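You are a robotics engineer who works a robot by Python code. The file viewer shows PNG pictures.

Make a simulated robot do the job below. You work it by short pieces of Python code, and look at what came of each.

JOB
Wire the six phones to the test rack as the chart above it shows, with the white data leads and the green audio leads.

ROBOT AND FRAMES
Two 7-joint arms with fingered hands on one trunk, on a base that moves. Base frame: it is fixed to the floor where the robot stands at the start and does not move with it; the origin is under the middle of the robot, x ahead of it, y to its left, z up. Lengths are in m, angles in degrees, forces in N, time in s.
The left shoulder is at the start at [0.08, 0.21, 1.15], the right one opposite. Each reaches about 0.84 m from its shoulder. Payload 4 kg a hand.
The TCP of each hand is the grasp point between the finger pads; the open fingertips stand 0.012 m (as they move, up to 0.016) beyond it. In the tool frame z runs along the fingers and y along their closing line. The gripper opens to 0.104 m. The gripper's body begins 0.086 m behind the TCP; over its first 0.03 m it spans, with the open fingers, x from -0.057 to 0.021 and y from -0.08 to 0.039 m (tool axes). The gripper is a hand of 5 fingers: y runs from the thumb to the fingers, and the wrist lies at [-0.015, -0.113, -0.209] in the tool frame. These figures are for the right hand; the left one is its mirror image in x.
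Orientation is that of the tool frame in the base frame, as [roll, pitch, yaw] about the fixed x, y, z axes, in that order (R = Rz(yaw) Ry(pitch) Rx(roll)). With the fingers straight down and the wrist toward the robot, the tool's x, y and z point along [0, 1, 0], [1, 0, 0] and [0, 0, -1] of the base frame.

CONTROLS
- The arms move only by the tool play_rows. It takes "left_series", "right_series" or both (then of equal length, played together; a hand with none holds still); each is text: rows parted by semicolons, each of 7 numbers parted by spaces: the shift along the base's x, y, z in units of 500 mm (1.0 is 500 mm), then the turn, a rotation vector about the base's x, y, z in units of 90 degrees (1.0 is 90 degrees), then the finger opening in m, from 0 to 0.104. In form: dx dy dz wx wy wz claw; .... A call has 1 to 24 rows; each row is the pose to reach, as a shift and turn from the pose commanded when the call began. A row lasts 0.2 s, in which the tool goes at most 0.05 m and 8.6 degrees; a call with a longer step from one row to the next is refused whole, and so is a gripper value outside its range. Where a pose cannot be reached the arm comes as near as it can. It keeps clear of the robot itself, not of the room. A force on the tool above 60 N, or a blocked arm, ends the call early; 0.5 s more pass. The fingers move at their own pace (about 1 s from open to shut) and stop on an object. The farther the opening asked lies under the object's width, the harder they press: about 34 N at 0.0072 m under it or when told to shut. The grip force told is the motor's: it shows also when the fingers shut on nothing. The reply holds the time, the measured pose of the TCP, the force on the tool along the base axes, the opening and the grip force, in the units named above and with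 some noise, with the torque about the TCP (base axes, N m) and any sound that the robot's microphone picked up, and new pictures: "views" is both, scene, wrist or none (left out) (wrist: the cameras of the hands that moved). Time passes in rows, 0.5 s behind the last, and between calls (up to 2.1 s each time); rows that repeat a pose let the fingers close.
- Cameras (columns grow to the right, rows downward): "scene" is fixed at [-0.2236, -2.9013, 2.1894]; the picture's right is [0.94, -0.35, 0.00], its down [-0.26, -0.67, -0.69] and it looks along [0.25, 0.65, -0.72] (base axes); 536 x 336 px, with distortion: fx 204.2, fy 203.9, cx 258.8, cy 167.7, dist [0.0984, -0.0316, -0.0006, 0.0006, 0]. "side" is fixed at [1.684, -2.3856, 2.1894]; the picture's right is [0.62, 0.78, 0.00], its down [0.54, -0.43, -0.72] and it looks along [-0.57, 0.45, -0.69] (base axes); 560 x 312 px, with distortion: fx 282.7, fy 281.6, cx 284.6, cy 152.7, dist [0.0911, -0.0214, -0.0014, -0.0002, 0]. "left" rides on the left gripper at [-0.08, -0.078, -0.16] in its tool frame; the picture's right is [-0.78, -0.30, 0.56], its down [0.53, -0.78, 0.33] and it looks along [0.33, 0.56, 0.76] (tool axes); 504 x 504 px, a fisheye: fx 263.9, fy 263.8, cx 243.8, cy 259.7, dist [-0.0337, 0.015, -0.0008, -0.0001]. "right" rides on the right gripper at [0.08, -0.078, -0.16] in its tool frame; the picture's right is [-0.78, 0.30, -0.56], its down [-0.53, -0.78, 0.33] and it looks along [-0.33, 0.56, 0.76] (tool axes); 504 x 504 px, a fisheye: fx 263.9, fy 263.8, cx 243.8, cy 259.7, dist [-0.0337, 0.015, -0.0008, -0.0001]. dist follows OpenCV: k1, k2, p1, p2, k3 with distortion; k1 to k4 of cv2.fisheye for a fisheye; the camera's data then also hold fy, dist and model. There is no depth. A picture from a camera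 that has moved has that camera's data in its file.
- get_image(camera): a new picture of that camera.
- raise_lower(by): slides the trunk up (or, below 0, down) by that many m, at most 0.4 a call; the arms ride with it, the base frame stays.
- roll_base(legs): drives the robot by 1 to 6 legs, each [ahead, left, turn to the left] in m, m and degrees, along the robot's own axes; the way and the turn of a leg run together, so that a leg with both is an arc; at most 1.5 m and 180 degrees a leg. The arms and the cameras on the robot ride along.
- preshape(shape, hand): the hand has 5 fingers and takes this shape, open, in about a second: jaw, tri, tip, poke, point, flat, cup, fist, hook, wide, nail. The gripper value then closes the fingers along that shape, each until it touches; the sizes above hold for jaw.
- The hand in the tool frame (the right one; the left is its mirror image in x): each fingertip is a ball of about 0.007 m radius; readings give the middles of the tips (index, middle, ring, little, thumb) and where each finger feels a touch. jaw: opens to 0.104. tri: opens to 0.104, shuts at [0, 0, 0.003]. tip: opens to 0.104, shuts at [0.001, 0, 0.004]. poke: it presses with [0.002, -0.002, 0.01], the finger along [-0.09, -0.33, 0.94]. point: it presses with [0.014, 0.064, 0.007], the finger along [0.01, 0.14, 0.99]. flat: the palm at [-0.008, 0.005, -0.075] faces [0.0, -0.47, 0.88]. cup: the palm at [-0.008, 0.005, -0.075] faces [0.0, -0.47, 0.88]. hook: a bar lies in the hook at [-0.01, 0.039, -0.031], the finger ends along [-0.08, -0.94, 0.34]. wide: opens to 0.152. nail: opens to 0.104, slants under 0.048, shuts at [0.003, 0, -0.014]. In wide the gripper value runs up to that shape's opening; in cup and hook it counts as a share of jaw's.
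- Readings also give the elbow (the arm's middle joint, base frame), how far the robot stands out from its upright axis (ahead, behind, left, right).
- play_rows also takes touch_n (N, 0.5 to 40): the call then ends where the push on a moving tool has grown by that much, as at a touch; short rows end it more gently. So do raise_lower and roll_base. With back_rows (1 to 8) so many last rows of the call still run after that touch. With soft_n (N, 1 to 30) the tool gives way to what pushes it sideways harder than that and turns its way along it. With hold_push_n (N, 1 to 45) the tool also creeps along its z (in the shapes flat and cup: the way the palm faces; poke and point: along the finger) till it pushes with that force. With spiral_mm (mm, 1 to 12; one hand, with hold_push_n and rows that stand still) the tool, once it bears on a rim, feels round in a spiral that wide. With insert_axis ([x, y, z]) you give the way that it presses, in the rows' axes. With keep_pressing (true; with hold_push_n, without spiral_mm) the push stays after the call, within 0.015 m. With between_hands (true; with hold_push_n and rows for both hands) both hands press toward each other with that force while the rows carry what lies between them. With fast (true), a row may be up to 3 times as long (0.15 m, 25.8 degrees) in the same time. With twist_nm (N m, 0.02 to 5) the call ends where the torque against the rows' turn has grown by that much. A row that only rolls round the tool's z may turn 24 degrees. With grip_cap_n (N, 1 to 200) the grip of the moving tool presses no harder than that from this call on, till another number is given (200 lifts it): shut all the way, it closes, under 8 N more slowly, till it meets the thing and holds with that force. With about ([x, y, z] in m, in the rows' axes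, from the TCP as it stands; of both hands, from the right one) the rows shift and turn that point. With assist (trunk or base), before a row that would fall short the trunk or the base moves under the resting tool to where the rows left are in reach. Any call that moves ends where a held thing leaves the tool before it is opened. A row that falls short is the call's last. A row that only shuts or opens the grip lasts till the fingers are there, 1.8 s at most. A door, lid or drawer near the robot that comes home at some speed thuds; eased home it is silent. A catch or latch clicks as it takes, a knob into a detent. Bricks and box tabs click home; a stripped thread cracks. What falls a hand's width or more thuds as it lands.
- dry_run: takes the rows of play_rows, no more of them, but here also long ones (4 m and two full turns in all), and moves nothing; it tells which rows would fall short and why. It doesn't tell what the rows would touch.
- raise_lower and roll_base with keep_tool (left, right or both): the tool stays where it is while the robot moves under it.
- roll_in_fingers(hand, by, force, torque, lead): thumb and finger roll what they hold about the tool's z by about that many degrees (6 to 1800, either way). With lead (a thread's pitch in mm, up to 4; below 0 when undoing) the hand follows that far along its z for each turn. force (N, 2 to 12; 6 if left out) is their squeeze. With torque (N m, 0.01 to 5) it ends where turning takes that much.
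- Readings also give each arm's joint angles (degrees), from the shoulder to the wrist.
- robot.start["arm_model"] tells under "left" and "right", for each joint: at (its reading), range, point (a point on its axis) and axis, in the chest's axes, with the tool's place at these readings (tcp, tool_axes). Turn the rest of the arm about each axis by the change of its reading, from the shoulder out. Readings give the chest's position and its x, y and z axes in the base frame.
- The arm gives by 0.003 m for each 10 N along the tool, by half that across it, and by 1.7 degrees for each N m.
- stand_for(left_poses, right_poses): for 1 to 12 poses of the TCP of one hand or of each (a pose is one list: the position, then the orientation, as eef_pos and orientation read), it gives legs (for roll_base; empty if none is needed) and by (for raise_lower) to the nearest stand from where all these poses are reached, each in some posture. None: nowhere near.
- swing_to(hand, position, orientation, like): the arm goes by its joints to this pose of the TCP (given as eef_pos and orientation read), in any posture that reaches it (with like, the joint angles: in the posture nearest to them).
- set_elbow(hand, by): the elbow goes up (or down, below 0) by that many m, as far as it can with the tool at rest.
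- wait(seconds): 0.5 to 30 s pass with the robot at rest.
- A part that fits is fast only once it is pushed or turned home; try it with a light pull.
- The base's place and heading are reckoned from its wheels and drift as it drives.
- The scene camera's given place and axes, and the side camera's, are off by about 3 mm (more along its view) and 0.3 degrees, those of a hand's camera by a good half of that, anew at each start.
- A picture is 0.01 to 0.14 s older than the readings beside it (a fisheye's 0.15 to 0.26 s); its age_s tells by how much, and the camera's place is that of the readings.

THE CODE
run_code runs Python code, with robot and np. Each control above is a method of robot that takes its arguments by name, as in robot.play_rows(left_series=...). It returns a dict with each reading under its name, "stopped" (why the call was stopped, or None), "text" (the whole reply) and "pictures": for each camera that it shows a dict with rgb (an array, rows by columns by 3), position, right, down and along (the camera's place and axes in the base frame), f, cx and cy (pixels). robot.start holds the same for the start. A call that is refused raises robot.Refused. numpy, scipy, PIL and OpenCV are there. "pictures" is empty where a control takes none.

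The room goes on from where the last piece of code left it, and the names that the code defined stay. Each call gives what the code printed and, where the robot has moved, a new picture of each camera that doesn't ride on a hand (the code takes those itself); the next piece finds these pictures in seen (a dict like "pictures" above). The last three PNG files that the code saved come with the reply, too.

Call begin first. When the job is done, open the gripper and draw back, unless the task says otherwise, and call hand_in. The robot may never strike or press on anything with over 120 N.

Request:
begin()

```text
The code runs in /workdir/runs/start0.
clock: 0.0
left_eef_pos: [0.4834, 0.2505, 1.2129]
left_orientation: [-179.9, 0.0, 90.0]
left_contact_force: [-0.4, 0.2, -0.9]
left_torque: [0.0, 0.01, 0.05]
left_grip_width: 0.1037
left_grasp_force: 0.0
left_shape: jaw
left_fingertips: [[-0.0062, 0.0579, 0.003], [0.0109, 0.059, 0.0052], [0.0284, 0.0607, 0.0004], [0.0439, 0.0572, -0.0194], [0.0006, -0.0585, 0.0019]]
left_joint angles: [-31.1, 106.4, 44.3, 89.0, -72.1, -115.5, -50.2]
left_elbow: [0.3228, 0.0471, 1.2219]
right_eef_pos: [0.563, -0.182, 1.1886]
right_orientation: [-179.9, -0.1, 90.0]
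right_contact_force: [0.0, 0.5, -1.1]
right_torque: [0.0, -0.03, -0.02]
right_grip_width: 0.1035
right_grasp_force: 0.1
right_shape: jaw
right_fingertips: [[0.0063, 0.0579, 0.0033], [-0.0104, 0.0595, 0.0037], [-0.0283, 0.0583, 0.0006], [-0.043, 0.0562, -0.0187], [0.0002, -0.0593, 0.0018]]
right_joint angles: [-25.8, 92.5, 32.2, 77.5, -46.9, -115.5, -25.7]
right_elbow: [0.3441, -0.0696, 1.1457]
trunk travel left (down, up): [-0.525, 0.315]
robot x, y, heading: [-0.001, -0.0019, -0.0]
stands out: [0.639, 0.27, 0.316, 0.296]
chest position: [0.0032, -0.0002, 1.1504]
chest axes: [[1.0, 0.0, -0.0031], [0.0, 1.0, -0.0001], [0.0031, 0.0001, 1.0]]
at 0 s; pictures: scene, side
```

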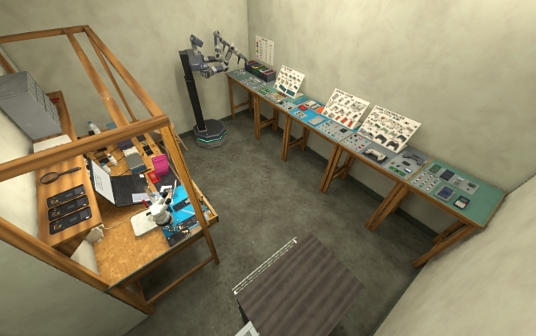

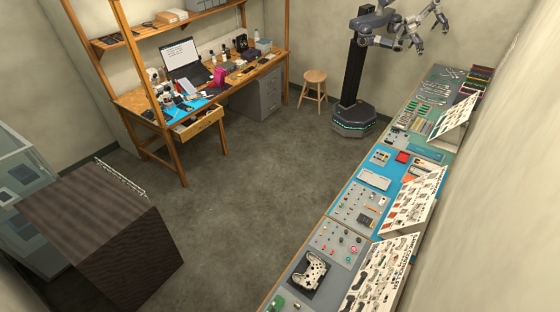

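```python
from PIL import Image
import cv2, json
def save(p,name,scale=2):
    im=Image.fromarray(p['rgb'] if isinstance(p,dict) else p)
    im=im.resize((int(im.width*scale),int(im.height*scale)),Image.LANCZOS); im.save(name)
print(robot.start.keys())
for k,v in robot.start.items():
    if k not in('pictures','text'): print(k,v)
L=robot.get_image(camera='left');R=robot.get_image(camera='right')
print(L.keys(), L['text'])
pl=L['pictures']['left'];pr=R['pictures']['right']
print({k:v for k,v in pl.items() if k!='rgb'})
save(pl,'l.png');save(pr,'r.png')
```

```text
dict_keys(['stopped', 'text', 'clock', 'left_eef_pos', 'left_orientation', 'left_contact_force', 'left_torque', 'left_grip_width', 'left_grasp_force', 'left_shape', 'left_fingertips', 'left_joint angles', 'left_elbow', 'right_eef_pos', 'right_orientation', 'right_contact_force', 'right_torque', 'right_grip_width', 'right_grasp_force', 'right_shape', 'right_fingertips', 'right_joint angles', 'right_elbow', 'trunk travel left (down, up)', 'robot x, y, heading', 'stands out', 'chest position', 'chest axes', 'pictures', 'arm_model'])
stopped None
clock 0.0
left_eef_pos [0.4834, 0.2505, 1.2129]
left_orientation [-179.9, 0.0, 90.0]
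left_contact_force [-0.4, 0.2, -0.9]
left_torque [0.0, 0.01, 0.05]
left_grip_width 0.1037
left_grasp_force 0.0
left_shape jaw
left_fingertips [[-0.0062, 0.0579, 0.003], [0.0109, 0.059, 0.0052], [0.0284, 0.0607, 0.0004], [0.0439, 0.0572, -0.0194], [0.0006, -0.0585, 0.0019]]
left_joint angles [-31.1, 106.4, 44.3, 89.0, -72.1, -115.5, -50.2]
left_elbow [0.3228, 0.0471, 1.2219]
right_eef_pos [0.563, -0.182, 1.1886]
right_orientation [-179.9, -0.1, 90.0]
right_contact_force [0.0, 0.5, -1.1]
right_torque [0.0, -0.03, -0.02]
right_grip_width 0.1035
right_grasp_force 0.1
right_shape jaw
right_fingertips [[0.0063, 0.0579, 0.0033], [-0.0104, 0.0595, 0.0037], [-0.0283, 0.0583, 0.0006], [-0.043, 0.0562, -0.0187], [0.0002, -0.0593, 0.0018]]
right_joint angles [-25.8, 92.5, 32.2, 77.5, -46.9, -115.5, -25.7]
right_elbow [0.3441, -0.0696, 1.1457]
trunk travel left (down, up) [-0.525, 0.315]
robot x, y, heading [-0.001, -0.0019, -0.0]
stands out [0.639, 0.27, 0.316, 0.296]
chest position [0.0032, -0.0002, 1.1504]
chest axes [[1.0, 0.0, -0.0031], [0.0, 1.0, -0.0001], [0.0031, 0.0001, 1.0]]
arm_model {'left': {'at': [-31.13, 106.42, 44.28, 89.04, -72.12, -115.46, -50.21], 'range': [[-107.0, 107.0], [-66.0, 124.0], [-147.0, 147.0], [2.0, 147.0], [-164.0, 164.0], [-115.0, 115.0], [-172.0, 172.0]], 'point': [[0.0762, 0.2099, 0.0704], [0.0765, 0.2099, 0.0004], [0.1503, 0.1653, 0.026], [0.3188, 0.0471, 0.0722], [0.3216, 0.1238, 0.1331], [0.3622, 0.2654, 0.2743], [0.4047, 0.2654, 0.2186]], 'axis': [[-0.0031, -0.0001, 1.0], [-0.517, -0.856, -0.0017], [-0.8202, 0.4959, -0.2852], [-0.5412, -0.5108, 0.668], [-0.1993, -0.6938, -0.692], [0.6113, -0.6399, 0.4656], [-0.6059, 0.0, 0.7955]], 'slides': [False, False, False, False, False, False, False], 'tcp': [0.4768, 0.2504, 0.0657], 'tool_axes': [[0.0, 1.0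, 0.0], [1.0, 0.0, 0.0051], [0.0051, 0.0, -1.0]]}, 'right': {'at': [-25.75, 92.47, 32.22, 77.52, -46.95, -115.52, -25.66], 'range': [[-107.0, 107.0], [-66.0, 124.0], [-147.0, 147.0], [2.0, 147.0], [-164.0, 164.0], [-115.0, 115.0], [-172.0, 172.0]], 'point': [[0.0762, -0.2101, 0.0703], [0.0765, -0.2101, 0.0003], [0.1574, -0.171, 0.0045], [0.3424, -0.07, -0.0028], [0.3628, -0.1181, 0.0802], [0.4415, -0.1978, 0.2507], [0.4839, -0.1978, 0.195]], 'axis': [[0.0031, 0.0001, -1.0], [0.4345, -0.9007, 0.0013], [0.8997, 0.4341, 0.046], [0.3899, -0.7519, -0.5316], [0.386, -0.3907, 0.8357], [-0.3447, -0.9014, -0.2622], [0.6059, -0.0003, -0.7956]], 'slides': [False, False, False, False, False, False, False], 'tcp': [0.556, -0.1829, 0.042], 'tool_axes': [[0.0002, 1.0, -0.0002], [1.0, -0.0002, 0.0051], [0.0051, -0.0002, -1.0]]}}
dict_keys(['stopped', 'text', 'taken', 'pictures']) taken
{'position': array([0.4057, 0.1694, 1.3732]), 'right': array([-0.2955, -0.7766, -0.5563]), 'down': array([-0.7779,  0.5338, -0.3318]), 'along': array([ 0.5547,  0.3345, -0.7619]), 'f': 263.9, 'cx': 243.8, 'cy': 259.7, 'fy': 263.8, 'dist': array([-0.0337,  0.015 , -0.0008, -0.0001]), 'model': 'fisheye', 'age_s': 0.161}
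at 0 s; pictures: l.png, r.png
```

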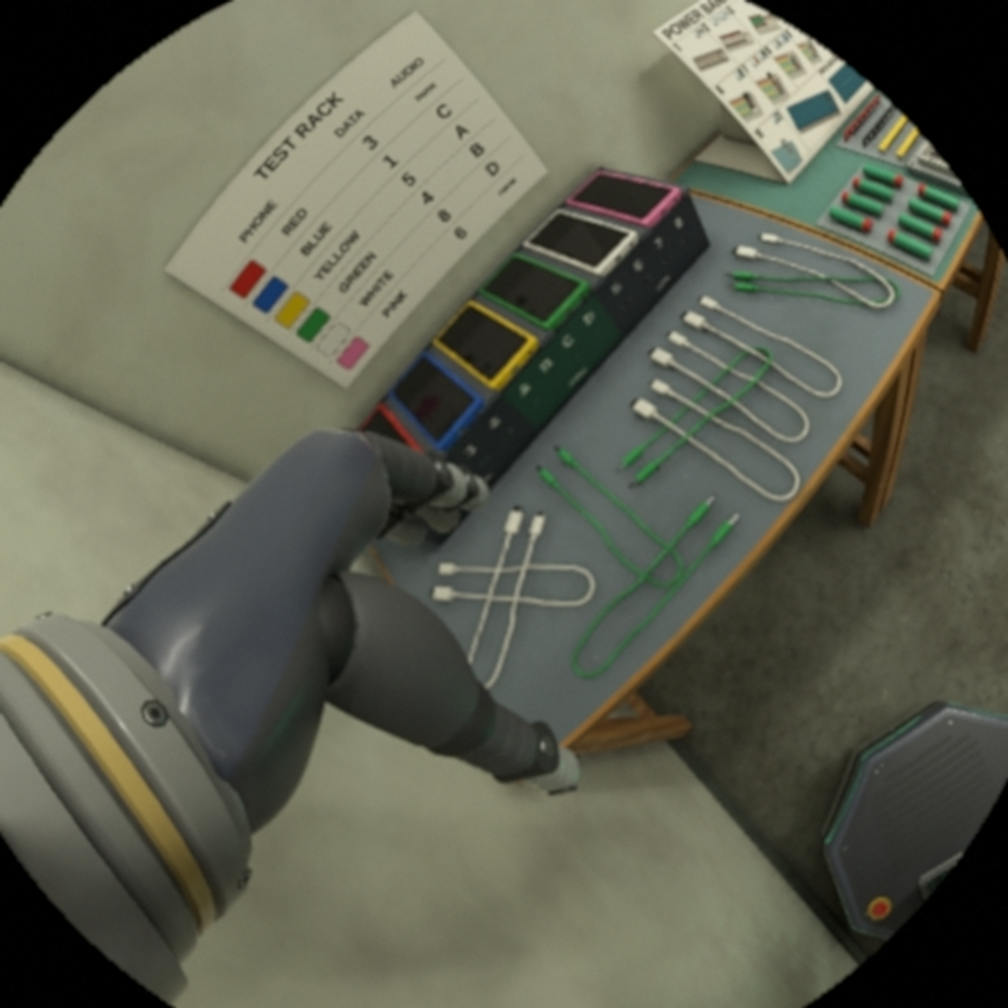

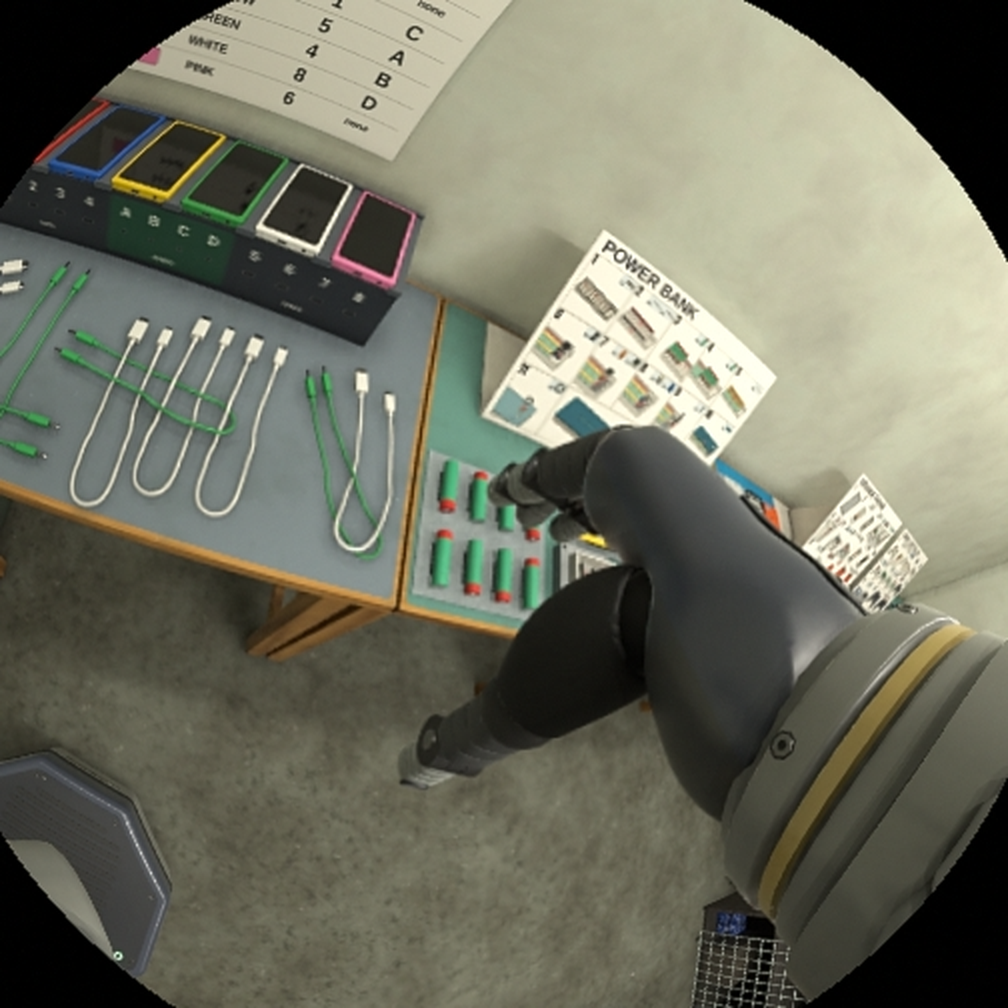

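```python
from scipy.spatial.transform import Rotation as Rot
from scipy.optimize import least_squares
from PIL import ImageDraw
np.set_printoptions(precision=4,suppress=True,linewidth=150)
def camR(p):
    M=np.array([p['right'],p['down'],p['along']],float).T
    U,S,Vt=np.linalg.svd(M); return U@Vt
def proj(p,X):
    X=np.asarray(X,float); sh=X.shape[:-1]; X=X.reshape(-1,3)
    c=(X-np.array(p['position']))@camR(p)
    r=np.hypot(c[:,0],c[:,1])+1e-12; th=np.arctan2(r,c[:,2]); k=p['dist']
    td=th*(1+k[0]*th**2+k[1]*th**4+k[2]*th**6+k[3]*th**8)
    return np.stack([p['f']*td*c[:,0]/r+p['cx'],p['fy']*td*c[:,1]/r+p['cy']],-1).reshape(sh+(2,))
def ray(p,uv):
    x=(uv[0]-p['cx'])/p['f'];y=(uv[1]-p['cy'])/p['fy'];td=np.hypot(x,y)+1e-12;k=p['dist'];th=td
    for i in range(20): th=td/(1+k[0]*th**2+k[1]*th**4+k[2]*th**6+k[3]*th**8)
    return camR(p)@np.array([np.sin(th)*x/td,np.sin(th)*y/td,np.cos(th)])
def tri(obs):
    A=np.zeros((3,3));b=np.zeros(3)
    for p,uv in obs:
        d=ray(p,uv);M=np.eye(3)-np.outer(d,d);A+=M;b+=M@np.array(p['position'])
    X=np.linalg.solve(A,b)
    return X,[np.round(proj(p,X)-np.array(uv),1) for p,uv in obs]
def hit(p,uv,ax,val):
    d=ray(p,uv);o=np.array(p['position']);return o+d*(val-o[ax])/d[ax]
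def s2(u,v,s=2): return ((u+.5)/s-.5,(v+.5)/s-.5)
for n,a,b in [('rackbotR',(708,243),(364,343)),('racktopR',(689,192),(397,294)),('8',(679,222),(358,298)),('5',(617,288),(254,256)),('A',(524,389),(125,213)),('4',(495,423),(89,201)),('tablecornerFR',(938,290),(397,607)),('chartBR',(548,171),(391,159)),('usbc',(768,238),(390,402)),('usba',(745,252),(362,381)),('pinkback',(681,189),(417,214))]:
    print(n,tri([(pl,s2(*a)),(pr,s2(*b))]))
```

```text
rackbotR (array([ 0.9529, -0.0695,  0.8663]), [array([0., 0.]), array([ 0., -0.])])
racktopR (array([ 0.9463, -0.0692,  0.9663]), [array([-0.2, -0.2]), array([-0.2,  0.3])])
8 (array([ 0.9371, -0.0349,  0.9384]), [array([0.3, 0.3]), array([ 0.2, -0.4])])
5 (array([0.901 , 0.0915, 0.936 ]), [array([0.2, 0.2]), array([ 0.1, -0.3])])
A (array([0.8549, 0.2582, 0.9313]), [array([0.5, 0.5]), array([ 0.3, -0.7])])
4 (array([0.8398, 0.3099, 0.9308]), [array([0.2, 0.1]), array([ 0.1, -0.2])])
tablecornerFR (array([ 0.6855, -0.2561,  0.8568]), [array([0., 0.]), array([ 0. , -0.1])])
chartBR (array([1.0825, 0.0521, 1.0306]), [array([-0., -0.]), array([-0.,  0.])])
usbc (array([ 0.8997, -0.1393,  0.8641]), [array([-0. , -0.1]), array([-0. ,  0.1])])
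usba (array([ 0.9017, -0.0966,  0.8636]), [array([-0.1, -0.1]), array([-0. ,  0.1])])
pinkback (array([ 0.8905, -0.0353,  1.0606]), [array([ -7.3, -14.3]), array([-14.7,  12.8])])
at 0 s; pictures: none, as the robot has not moved
```

```python
def warp(p,P):
    uv=proj(p,P).astype(np.float32)
    return cv2.remap(p['rgb'],uv[...,0],uv[...,1],cv2.INTER_CUBIC)
def ortho(p,o,eu,ev,ur,vr,res,grid=None,name=None):
    # image right = eu (from ur[0] to ur[1]), image down = ev (from vr[0] to vr[1])
    us=np.arange(ur[0],ur[1],res*np.sign(ur[1]-ur[0]));vs=np.arange(vr[0],vr[1],res*np.sign(vr[1]-vr[0]))
    P=np.array(o)+us[None,:,None]*np.array(eu)+vs[:,None,None]*np.array(ev)
    im=Image.fromarray(warp(p,P))
    if grid:
        d=ImageDraw.Draw(im)
        for g in np.arange(np.ceil(min(ur)/grid)*grid,max(ur),grid):
            x=abs(g-ur[0])/res;d.line([(x,0),(x,8)],fill=(255,255,0));d.text((x+2,8),'%.3f'%g,fill=(255,255,0))
            for h in np.arange(np.ceil(min(vr)/grid)*grid,max(vr),grid):
                y=abs(h-vr[0])/res;d.line([(x-2,y),(x+2,y)],fill=(255,255,0));d.line([(x,y-2),(x,y+2)],fill=(255,255,0))
        for h in np.arange(np.ceil(min(vr)/grid)*grid,max(vr),grid):
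            y=abs(h-vr[0])/res;d.text((2,y),'%.3f'%h,fill=(255,255,0))
    if name: im.save(name)
    return im
ortho(pl,[0,0,0.86],[0,1,0],[1,0,0],(0.7,-0.35),(1.15,0.4),0.001,0.1,'a.png')
ortho(pr,[0,0,0.86],[0,1,0],[1,0,0],(0.7,-0.35),(1.15,0.4),0.001,0.1,'b.png')
save(robot.start['pictures']['scene']['rgb'][0:170,150:330],'c.png',5)
```

```text
at 0 s; pictures: a.png, b.png, c.png
```

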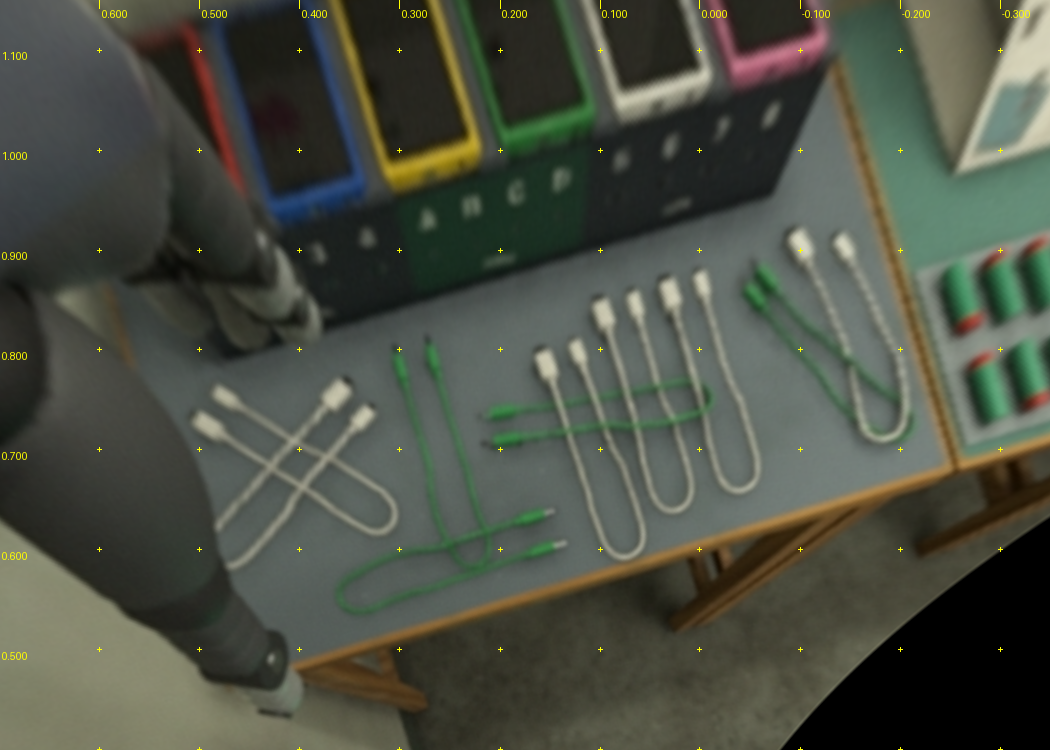

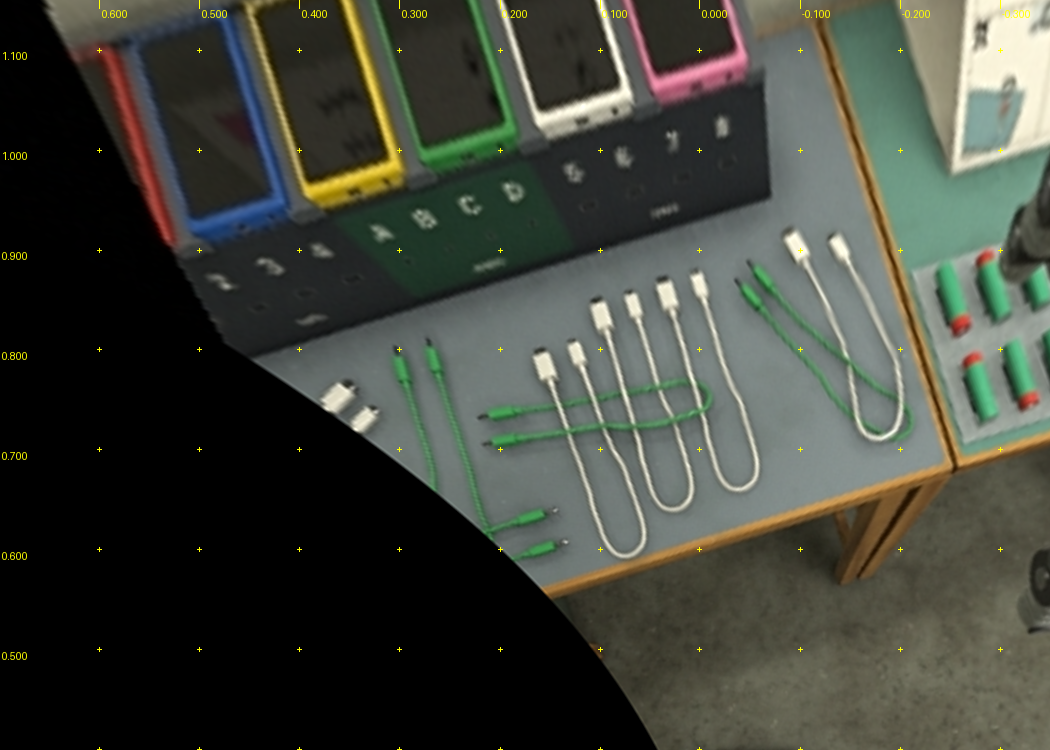

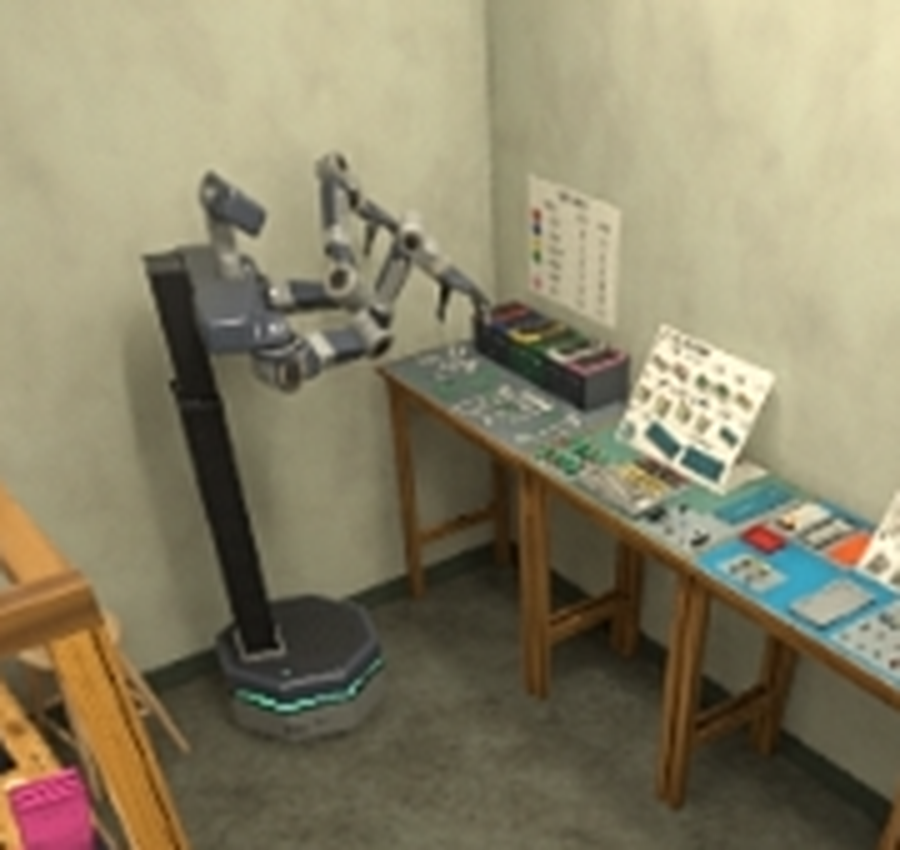

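```python
th0=np.radians(16.0)
Rr=Rot.from_euler('z',th0).as_matrix()
for uv in [(700,775),(850,950),(655,728)]:
    X=hit(pl,s2(*uv),2,0.1);print('wall',X,X@Rr)
for uv in [(565,745),(370,548)]:
    X=hit(pl,s2(*uv),2,0.857);print('table',X,X@Rr)
AM=robot.start['arm_model']
def fk(h,q,full=False):
    m=AM[h];T=np.eye(4);pts=[]
    for i in range(7):
        a=np.array(m['axis'][i]);a=a/np.linalg.norm(a);p=np.array(m['point'][i])
        pts.append(T[:3,:3]@p+T[:3,3])
        R=Rot.from_rotvec(a*np.radians(q[i]-m['at'][i])).as_matrix()
        M=np.eye(4);M[:3,:3]=R;M[:3,3]=p-R@p;T=T@M
    P=T[:3,:3]@np.array(m['tcp'])+T[:3,3];R=T[:3,:3]@np.array(m['tool_axes']).T
    return (P,R,pts) if full else (P,R)
print(fk('right',[0]*7,True));print(fk('left',[0]*7,True))
for sh in ['tip','nail','tri']:
    r=robot.preshape(shape=sh,hand='right');print(sh,r['right_fingertips'],r['right_grip_width'],r['clock'])
r=robot.preshape(shape='tip',hand='right')
r=robot.play_rows(right_series='0 0 0 0 0 0 0.02;0 0 0 0 0 0 0.02',views='wrist');print(r['text'])
save(r['pictures']['right'],'r.png')
```

```text
wall [0.3783 0.4545 0.1   ] [0.4889 0.3327 0.1   ]
wall [-0.2163  0.2753  0.1   ] [-0.132   0.3243  0.1   ]
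wall [0.5356 0.5115 0.1   ] [0.6558 0.3441 0.1   ]
table [0.4825 0.4055 0.857 ] [0.5755 0.2568 0.857 ]
table [0.8641 0.597  0.857 ] [0.9952 0.3356 0.857 ]
(array([ 0.0438, -0.1952, -0.8351]), array([[ 0.0002,  0.8005, -0.5993],
       [ 1.    , -0.0001,  0.0001],
       [-0.    , -0.5993, -0.8005]]), [array([ 0.0762, -0.2101,  0.0703]), array([ 0.0765, -0.2101,  0.0003]), array([ 0.0768, -0.2101, -0.0897]), array([ 0.0575, -0.2101, -0.2997]), array([ 0.0777, -0.2101, -0.3956]), array([ 0.0784, -0.2101, -0.5996]), array([ 0.0786, -0.2101, -0.6696])])
(array([ 0.0439,  0.195 , -0.835 ]), array([[-0.    ,  0.8006, -0.5993],
       [ 1.    ,  0.0001,  0.0001],
       [ 0.0001, -0.5993, -0.8006]]), [array([0.0762, 0.2099, 0.0704]), array([0.0765, 0.2099, 0.0004]), array([ 0.0767,  0.21  , -0.0895]), array([ 0.0574,  0.2099, -0.2996]), array([ 0.0777,  0.21  , -0.3955]), array([ 0.0784,  0.21  , -0.5995]), array([ 0.0786,  0.21  , -0.6696])])
tip [[0.0007, 0.0579, 0.0036], [-0.0086, -0.0042, -0.0424], [-0.0256, -0.0079, -0.0505], [-0.0361, -0.0103, -0.0556], [0.0002, -0.0593, 0.0018]] 0.103 0.9
nail [[0.0015, 0.0579, 0.0017], [-0.0086, -0.0043, -0.0475], [-0.0257, -0.0069, -0.0542], [-0.0363, -0.0075, -0.0609], [0.0001, -0.0597, 0.0022]] 0.1038 1.8
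tri [[0.0074, 0.0592, 0.003], [-0.0089, 0.0549, 0.004], [-0.025, -0.0063, -0.0551], [-0.0375, -0.0074, -0.0612], [0.0001, -0.0597, 0.0022]] 0.1 2.7
clock: 6.3
left_eef_pos: [0.4834, 0.25, 1.2133]
left_orientation: [-179.9, 0.0, 90.0]
left_contact_force: [0.1, -0.5, 0.5]
left_mean force: [-0.09, 0.14, 0.09]
left_torque: [-0.02, -0.01, -0.01]
left_grip_width: 0.1037
left_grasp_force: 0.1
left_shape: jaw
left_fingertips: [[-0.0062, 0.0579, 0.003], [0.0109, 0.059, 0.0052], [0.0284, 0.0607, 0.0004], [0.0439, 0.0572, -0.0194], [0.0006, -0.0585, 0.0019]]
left_joint angles: [-31.2, 106.5, 44.2, 88.9, -72.2, -115.5, -50.1]
left_elbow: [0.3231, 0.0484, 1.2199]
right_eef_pos: [0.562, -0.1833, 1.1898]
right_orientation: [-179.9, -0.1, 90.0]
right_contact_force: [-1.2, -0.5, 0.2]
right_mean force: [-0.09, -0.03, -0.02]
right_torque: [-0.03, 0.02, 0.0]
right_grip_width: 0.0189
right_grasp_force: 0.0
right_shape: tip
right_fingertips: [[0.0, 0.0155, 0.0038], [-0.0096, -0.0038, -0.0473], [-0.025, -0.0063, -0.0551], [-0.0357, -0.0082, -0.062], [-0.0009, -0.0189, 0.003]]
right_joint angles: [-25.8, 92.5, 32.1, 77.7, -47.0, -115.8, -25.8]
right_elbow: [0.347, -0.0696, 1.1462]
right joints allow a turn about the tool's z of: [60.0, -20.0]
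trunk travel left (down, up): [-0.525, 0.315]
robot x, y, heading: [-0.001, -0.0019, -0.0]
stands out: [0.605, 0.27, 0.315, 0.296]
chest position: [0.0032, -0.0002, 1.1504]
chest axes: [[1.0, 0.0, -0.003], [0.0, 1.0, -0.0001], [0.003, 0.0001, 1.0]]
at 6 s; pictures: scene, side, r.png
```

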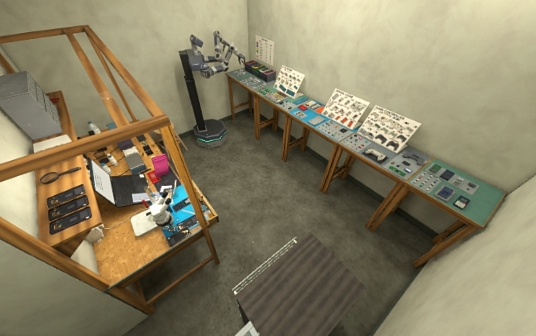

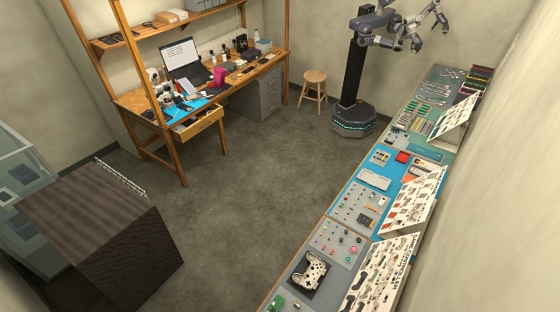

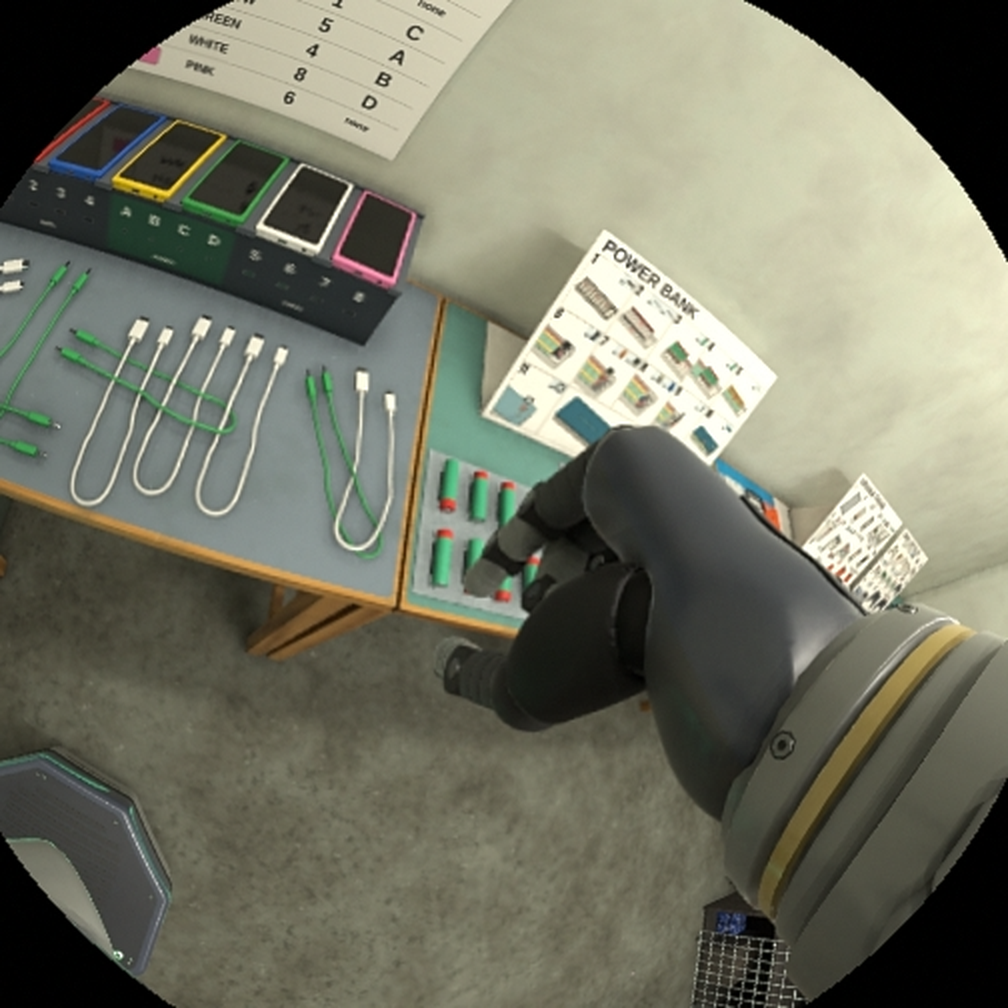

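```python
sc=robot.start['pictures']['scene'];sd=robot.start['pictures']['side']
def rayp(p,uv):
    K=np.array([[p['f'],0,p['cx']],[0,p['fy'],p['cy']],[0,0,1]])
    x=cv2.undistortPoints(np.array([[uv]],float),K,np.array(p['dist'],float))[0,0]
    d=camR(p)@np.array([x[0],x[1],1]);return d/np.linalg.norm(d)
def hitp(p,uv,z):
    d=rayp(p,uv);o=np.array(p['position']);return o+d*(z-o[2])/d[2]
for uv in [(170,700),(440,572),(495,560)]:
    X=hitp(sc,(150+(uv[0]+.5)/5-.5,(uv[1]+.5)/5-.5),0);print(X,X@Rr)
for uv in [(378,370),(530,470)]:
    X=hitp(sc,(150+(uv[0]+.5)/5-.5,(uv[1]+.5)/5-.5),0.857);print('tab',X,X@Rr)
save(sd['rgb'][0:160,280:520],'c.png',4)
im=ortho(pl,[0,0,0.0],Rr[:,1],Rr[:,0],(0.7,-0.5),(1.2,-0.4),0.002,0.1,'a.png')
im=ortho(pl,[0,0,0.86],Rr[:,1],Rr[:,0],(0.45,-0.5),(1.1,0.5),0.001,0.1,'b.png')
```

```text
[-0.4325  0.1311  0.    ] [-0.3796  0.2452  0.    ]
[0.6506 0.5886 0.    ] [0.7877 0.3864 0.    ]
[0.8821 0.5964 0.    ] [1.0123 0.3302 0.    ]
tab [0.4616 0.3961 0.857 ] [0.5529 0.2535 0.857 ]
tab [ 0.6856 -0.3755  0.857 ] [ 0.5556 -0.55    0.857 ]
at 6 s; pictures: c.png, a.png, b.png
```

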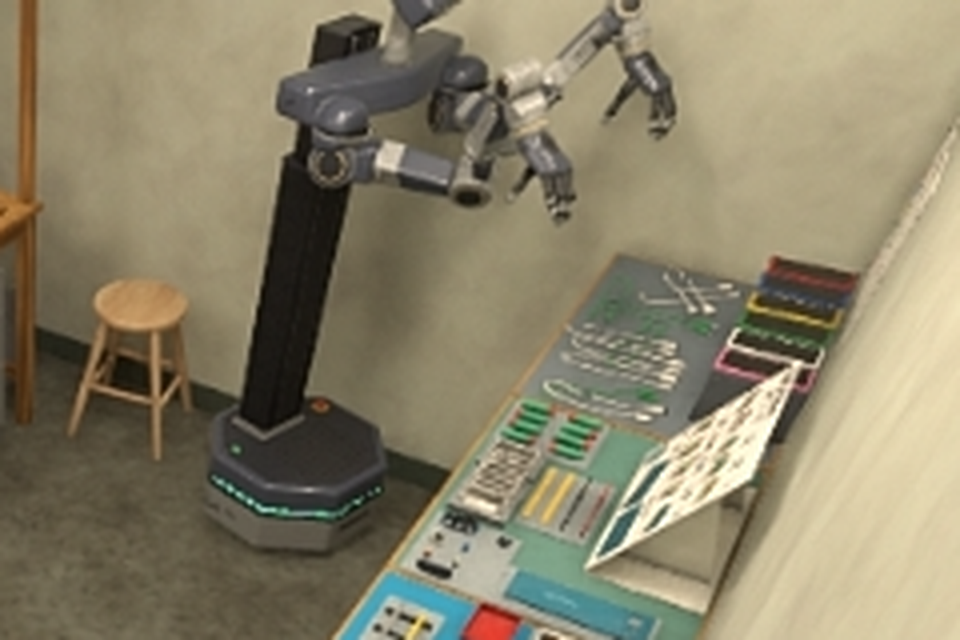

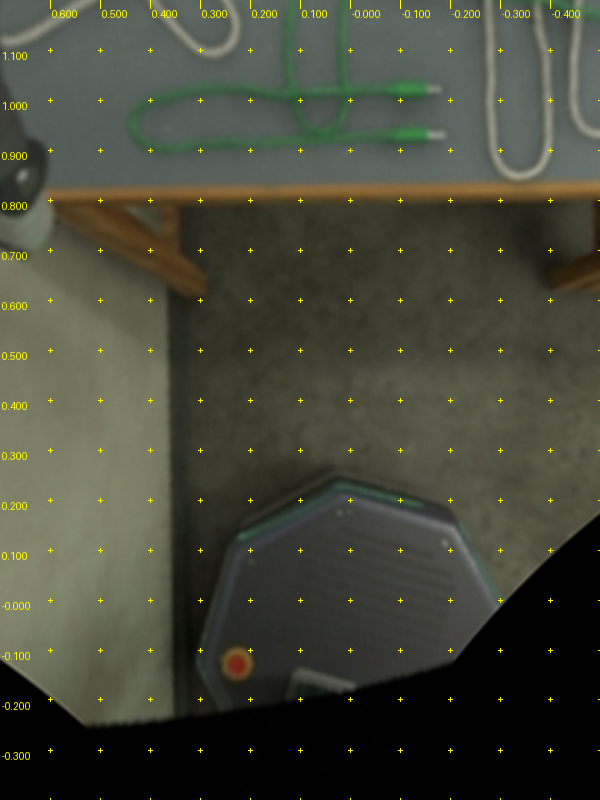

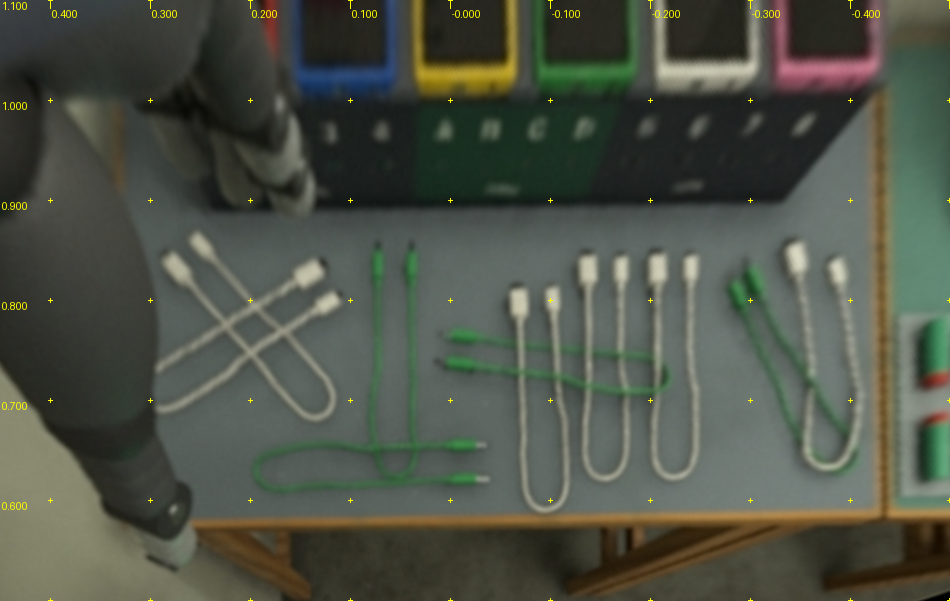

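```python
import time
def rod(a,t):
    K=np.array([[0,-a[2],a[1]],[a[2],0,-a[0]],[-a[1],a[0],0]]);return np.eye(3)+np.sin(t)*K+(1-np.cos(t))*K@K
AX={h:np.array([np.array(a)/np.linalg.norm(a) for a in AM[h]['axis']]) for h in AM}
PT={h:np.array(AM[h]['point']) for h in AM}
def fkj(h,q):
    m=AM[h];R=np.eye(3);t=np.zeros(3);pts=[];axs=[]
    for i in range(7):
        pts.append(R@PT[h][i]+t);axs.append(R@AX[h][i])
        Q=rod(AX[h][i],np.radians(q[i]-m['at'][i]));t=R@(PT[h][i]-Q@PT[h][i])+t;R=R@Q
    P=R@np.array(m['tcp'])+t;Rt=R@np.array(m['tool_axes']).T
    pts=np.array(pts);axs=np.array(axs)
    J=np.vstack([np.cross(axs,P-pts).T,axs.T])
    return P,Rt,J,pts
def ik(h,P,R,q0,it=60,mar=3):
    rg=np.array(AM[h]['range']);lo=rg[:,0]+mar;hi=rg[:,1]-mar;mid=rg.mean(1);hw=(rg[:,1]-rg[:,0])/2
    q=np.clip(np.array(q0,float),lo,hi);W=np.array([1,1,1,.3,.3,.3])
    for k in range(it):
        p,r,J,pts=fkj(h,q);e=np.r_[P-p,Rot.from_matrix(R@r.T).as_rotvec()]*W;J=J*W[:,None]
        Jp=J.T@np.linalg.inv(J@J.T+1e-4*np.eye(6))
        g=-((q-mid)/hw)**5*(0.2 if k<it-12 else 0)
        dq=Jp@e+(np.eye(7)-Jp@J)@g;dq*=min(1,0.3/(np.abs(dq).max()+1e-9))
        q=np.clip(q+np.degrees(dq),lo,hi)
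    p,r,J,pts=fkj(h,q);e=np.r_[P-p,Rot.from_matrix(R@r.T).as_rotvec()]*W
    return q,np.linalg.norm(e),np.min(np.minimum(q-rg[:,0],rg[:,1]-q)),pts
def Rgrip(yaw,tilt,ys=1,roll=0):
    # plug axis at yaw (bench frame); fingers lean forward by tilt; ys=+1: fingers on the left of the plug, thumb on right
    a=np.radians(tilt);z=np.array([np.sin(a),0,-np.cos(a)]);y=np.array([0,ys,0.]);x=np.cross(y,z)
    return Rot.from_euler('z',yaw,degrees=True).as_matrix()@Rot.from_euler('x',roll,degrees=True).as_matrix()@np.array([x,y,z]).T
t=time.time()
seeds=[[0,40,0,90,0,-30,0],[20,40,30,80,0,-30,-60],[20,60,-40,80,60,-30,60]]
for ub,vb,zb in [(0.2,-0.05,1.3),(0.25,-0.05,1.4)]:
  for tilt in (30,45):
    print('stand',ub,vb,zb,'tilt',tilt)
    for (u,v,z,yaw) in [(0.87,0.19,0.97,0),(0.87,-0.29,0.91,0),(0.83,0.275,0.865,40),(0.83,0.14,0.865,-60),(0.76,-0.01,0.865,90),(0.62,-0.01,0.865,-90),(0.83,-0.39,0.865,10)]:
        best=min([ik('right',np.array([u-ub,v-vb,z-zb]),Rgrip(yaw,tilt),s) for s in seeds],key=lambda a:(a[1]>0.002,-a[2] if a[1]<=0.002 else a[1]))
        print((u,v,z,yaw),best[0].round(),round(best[1],4),round(best[2]),(best[3][3]+[ub,vb,zb]).round(2))
print(time.time()-t)
```

```text
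stand 0.2 -0.05 1.3 tilt 30
(0.87, 0.19, 0.97, 0) [-34.  84.   1.   5.  30. -30. -87.] 0.1888 3 [ 0.52 -0.09  1.25]
(0.87, -0.29, 0.91, 0) [  29.   56.  -46.   35.   81.  -64. -118.] 0.0 33 [ 0.48 -0.39  1.12]
(0.83, 0.275, 0.865, 40) [ -44.   81.  -39.    5.  106.  -58. -154.] 0.3781 3 [ 0.5  -0.06  1.24]
(0.83, 0.14, 0.865, -60) [-47.  73.  -9.   5. -44. -42.  39.] 0.1553 3 [ 0.47 -0.06  1.19]
(0.76, -0.01, 0.865, 90) [ -31.   76.  -60.    5.   94. -101. -169.] 0.2176 3 [ 0.53 -0.13  1.22]
(0.62, -0.01, 0.865, -90) [-64.  26.  12.  66. -51. -89.  42.] 0.0 26 [ 0.32 -0.15  1.02]
(0.83, -0.39, 0.865, 10) [  29.   65.  -38.    5.   85.  -77. -154.] 0.0291 3 [ 0.5  -0.4   1.16]
stand 0.2 -0.05 1.3 tilt 45
(0.87, 0.19, 0.97, 0) [-32.  69. -46.  12.  57. -23. -74.] 0.0 10 [ 0.52 -0.13  1.18]
(0.87, -0.29, 0.91, 0) [  37.   46.  -48.   48.   84.  -54. -129.] 0.0 43 [ 0.43 -0.4   1.08]
(0.83, 0.275, 0.865, 40) [ -36.   83.   -3.    5.   87.  -44. -169.] 0.3933 3 [ 0.52 -0.09  1.24]
(0.83, 0.14, 0.865, -60) [-61.  68. -72.   5.  13. -47.  37.] 0.2256 3 [ 0.43 -0.03  1.18]
(0.76, -0.01, 0.865, 90) [ -24.   77.  -46.    5.   91. -100. -169.] 0.202 3 [ 0.55 -0.15  1.22]
(0.62, -0.01, 0.865, -90) [-69.  35.  19.  49. -66. -92.  41.] 0.0 23 [ 0.33 -0.11  1.04]
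(0.83, -0.39, 0.865, 10) [  38.   53.  -36.   21.   89.  -73. -161.] 0.0 11 [ 0.45 -0.41  1.11]
stand 0.25 -0.05 1.4 tilt 30
(0.87, 0.19, 0.97, 0) [-36.  66. -51.   5.  82. -25. -86.] 0.0311 3 [ 0.55 -0.12  1.27]
(0.87, -0.29, 0.91, 0) [  32.   44.  -46.   34.   81.  -58. -129.] 0.0 32 [ 0.49 -0.38  1.18]
(0.83, 0.275, 0.865, 40) [ -40.   79.   -6.    5.   82.  -42. -164.] 0.4483 3 [ 0.55 -0.08  1.33]
(0.83, 0.14, 0.865, -60) [-51.  62.  -7.   5. -51. -40.  50.] 0.1276 3 [ 0.49 -0.06  1.24]
(0.76, -0.01, 0.865, 90) [ -33.   67.  -57.    5.   96.  -93. -169.] 0.2292 3 [ 0.56 -0.13  1.27]
(0.62, -0.01, 0.865, -90) [-57.  22.  -8.  53. -43. -85.  63.] 0.0 30 [ 0.38 -0.18  1.11]
(0.83, -0.39, 0.865, 10) [  26.   60.  -33.    5.   87.  -71. -169.] 0.1502 3 [ 0.55 -0.38  1.24]
stand 0.25 -0.05 1.4 tilt 45
(0.87, 0.19, 0.97, 0) [-37.  58. -23.  11.  39. -13. -80.] 0.0 9 [ 0.53 -0.12  1.22]
(0.87, -0.29, 0.91, 0) [  39.   35.  -45.   43.   86.  -51. -146.] 0.0 26 [ 0.44 -0.37  1.15]
(0.83, 0.275, 0.865, 40) [ -39.   73.  -10.    5.  102.  -49. -169.] 0.3719 3 [ 0.55 -0.09  1.29]
(0.83, 0.14, 0.865, -60) [-65.  59. -67.   5.   5. -47.  50.] 0.2287 3 [ 0.45 -0.04  1.24]
(0.76, -0.01, 0.865, 90) [ -27.   68.  -44.    5.   92.  -94. -169.] 0.2273 3 [ 0.58 -0.15  1.28]
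(0.62, -0.01, 0.865, -90) [-64.  34.  -3.  30. -50. -89.  63.] 0.0 26 [ 0.39 -0.13  1.14]
(0.83, -0.39, 0.865, 10) [  34.   51.  -28.    5.   89.  -70. -169.] 0.0579 3 [ 0.51 -0.39  1.2 ]
2.480799913406372
at 6 s; pictures: none, as the robot has not moved
```

```python
r=robot.roll_base(legs=[[0.2857,0.0196,0],[0,0,16]]);print(r['text'])
pl1=robot.get_image(camera='left')['pictures']['left'];pr1=robot.get_image(camera='right')['pictures']['right']
save(pl1,'l.png');save(pr1,'r.png')
```

```text
clock: 9.7
left_eef_pos: [0.6903, 0.3918, 1.2126]
left_orientation: [-179.9, 0.1, 105.6]
left_contact_force: [0.4, -0.3, 1.0]
left_torque: [0.04, 0.01, 0.01]
left_grip_width: 0.1037
left_grasp_force: 0.0
left_shape: jaw
left_fingertips: [[-0.0062, 0.0579, 0.003], [0.0109, 0.059, 0.0052], [0.0284, 0.0607, 0.0004], [0.0439, 0.0572, -0.0194], [0.0006, -0.0585, 0.0019]]
left_joint angles: [-31.1, 106.4, 44.3, 89.0, -72.1, -115.5, -50.2]
left_elbow: [0.5911, 0.1482, 1.224]
right_eef_pos: [0.8824, -0.0053, 1.1884]
right_orientation: [-179.8, 0.1, 105.5]
right_contact_force: [-0.4, -0.6, -0.1]
right_torque: [0.02, 0.0, 0.01]
right_grip_width: 0.0189
right_grasp_force: 0.0
right_shape: tip
right_fingertips: [[0.0, 0.0155, 0.0038], [-0.0096, -0.0038, -0.0473], [-0.025, -0.0063, -0.0551], [-0.0357, -0.0082, -0.062], [-0.0009, -0.0189, 0.003]]
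right_joint angles: [-25.7, 92.5, 32.1, 77.7, -47.0, -115.8, -25.8]
right_elbow: [0.6432, 0.0448, 1.1466]
trunk travel left (down, up): [-0.525, 0.315]
robot x, y, heading: [0.2949, 0.0199, 15.5]
stands out: [0.605, 0.27, 0.315, 0.297]
chest position: [0.2953, 0.0214, 1.1503]
chest axes: [[0.9634, 0.2681, -0.0033], [-0.2681, 0.9634, 0.0007], [0.0034, 0.0002, 1.0]]
at 10 s; pictures: scene, side, l.png, r.png
```

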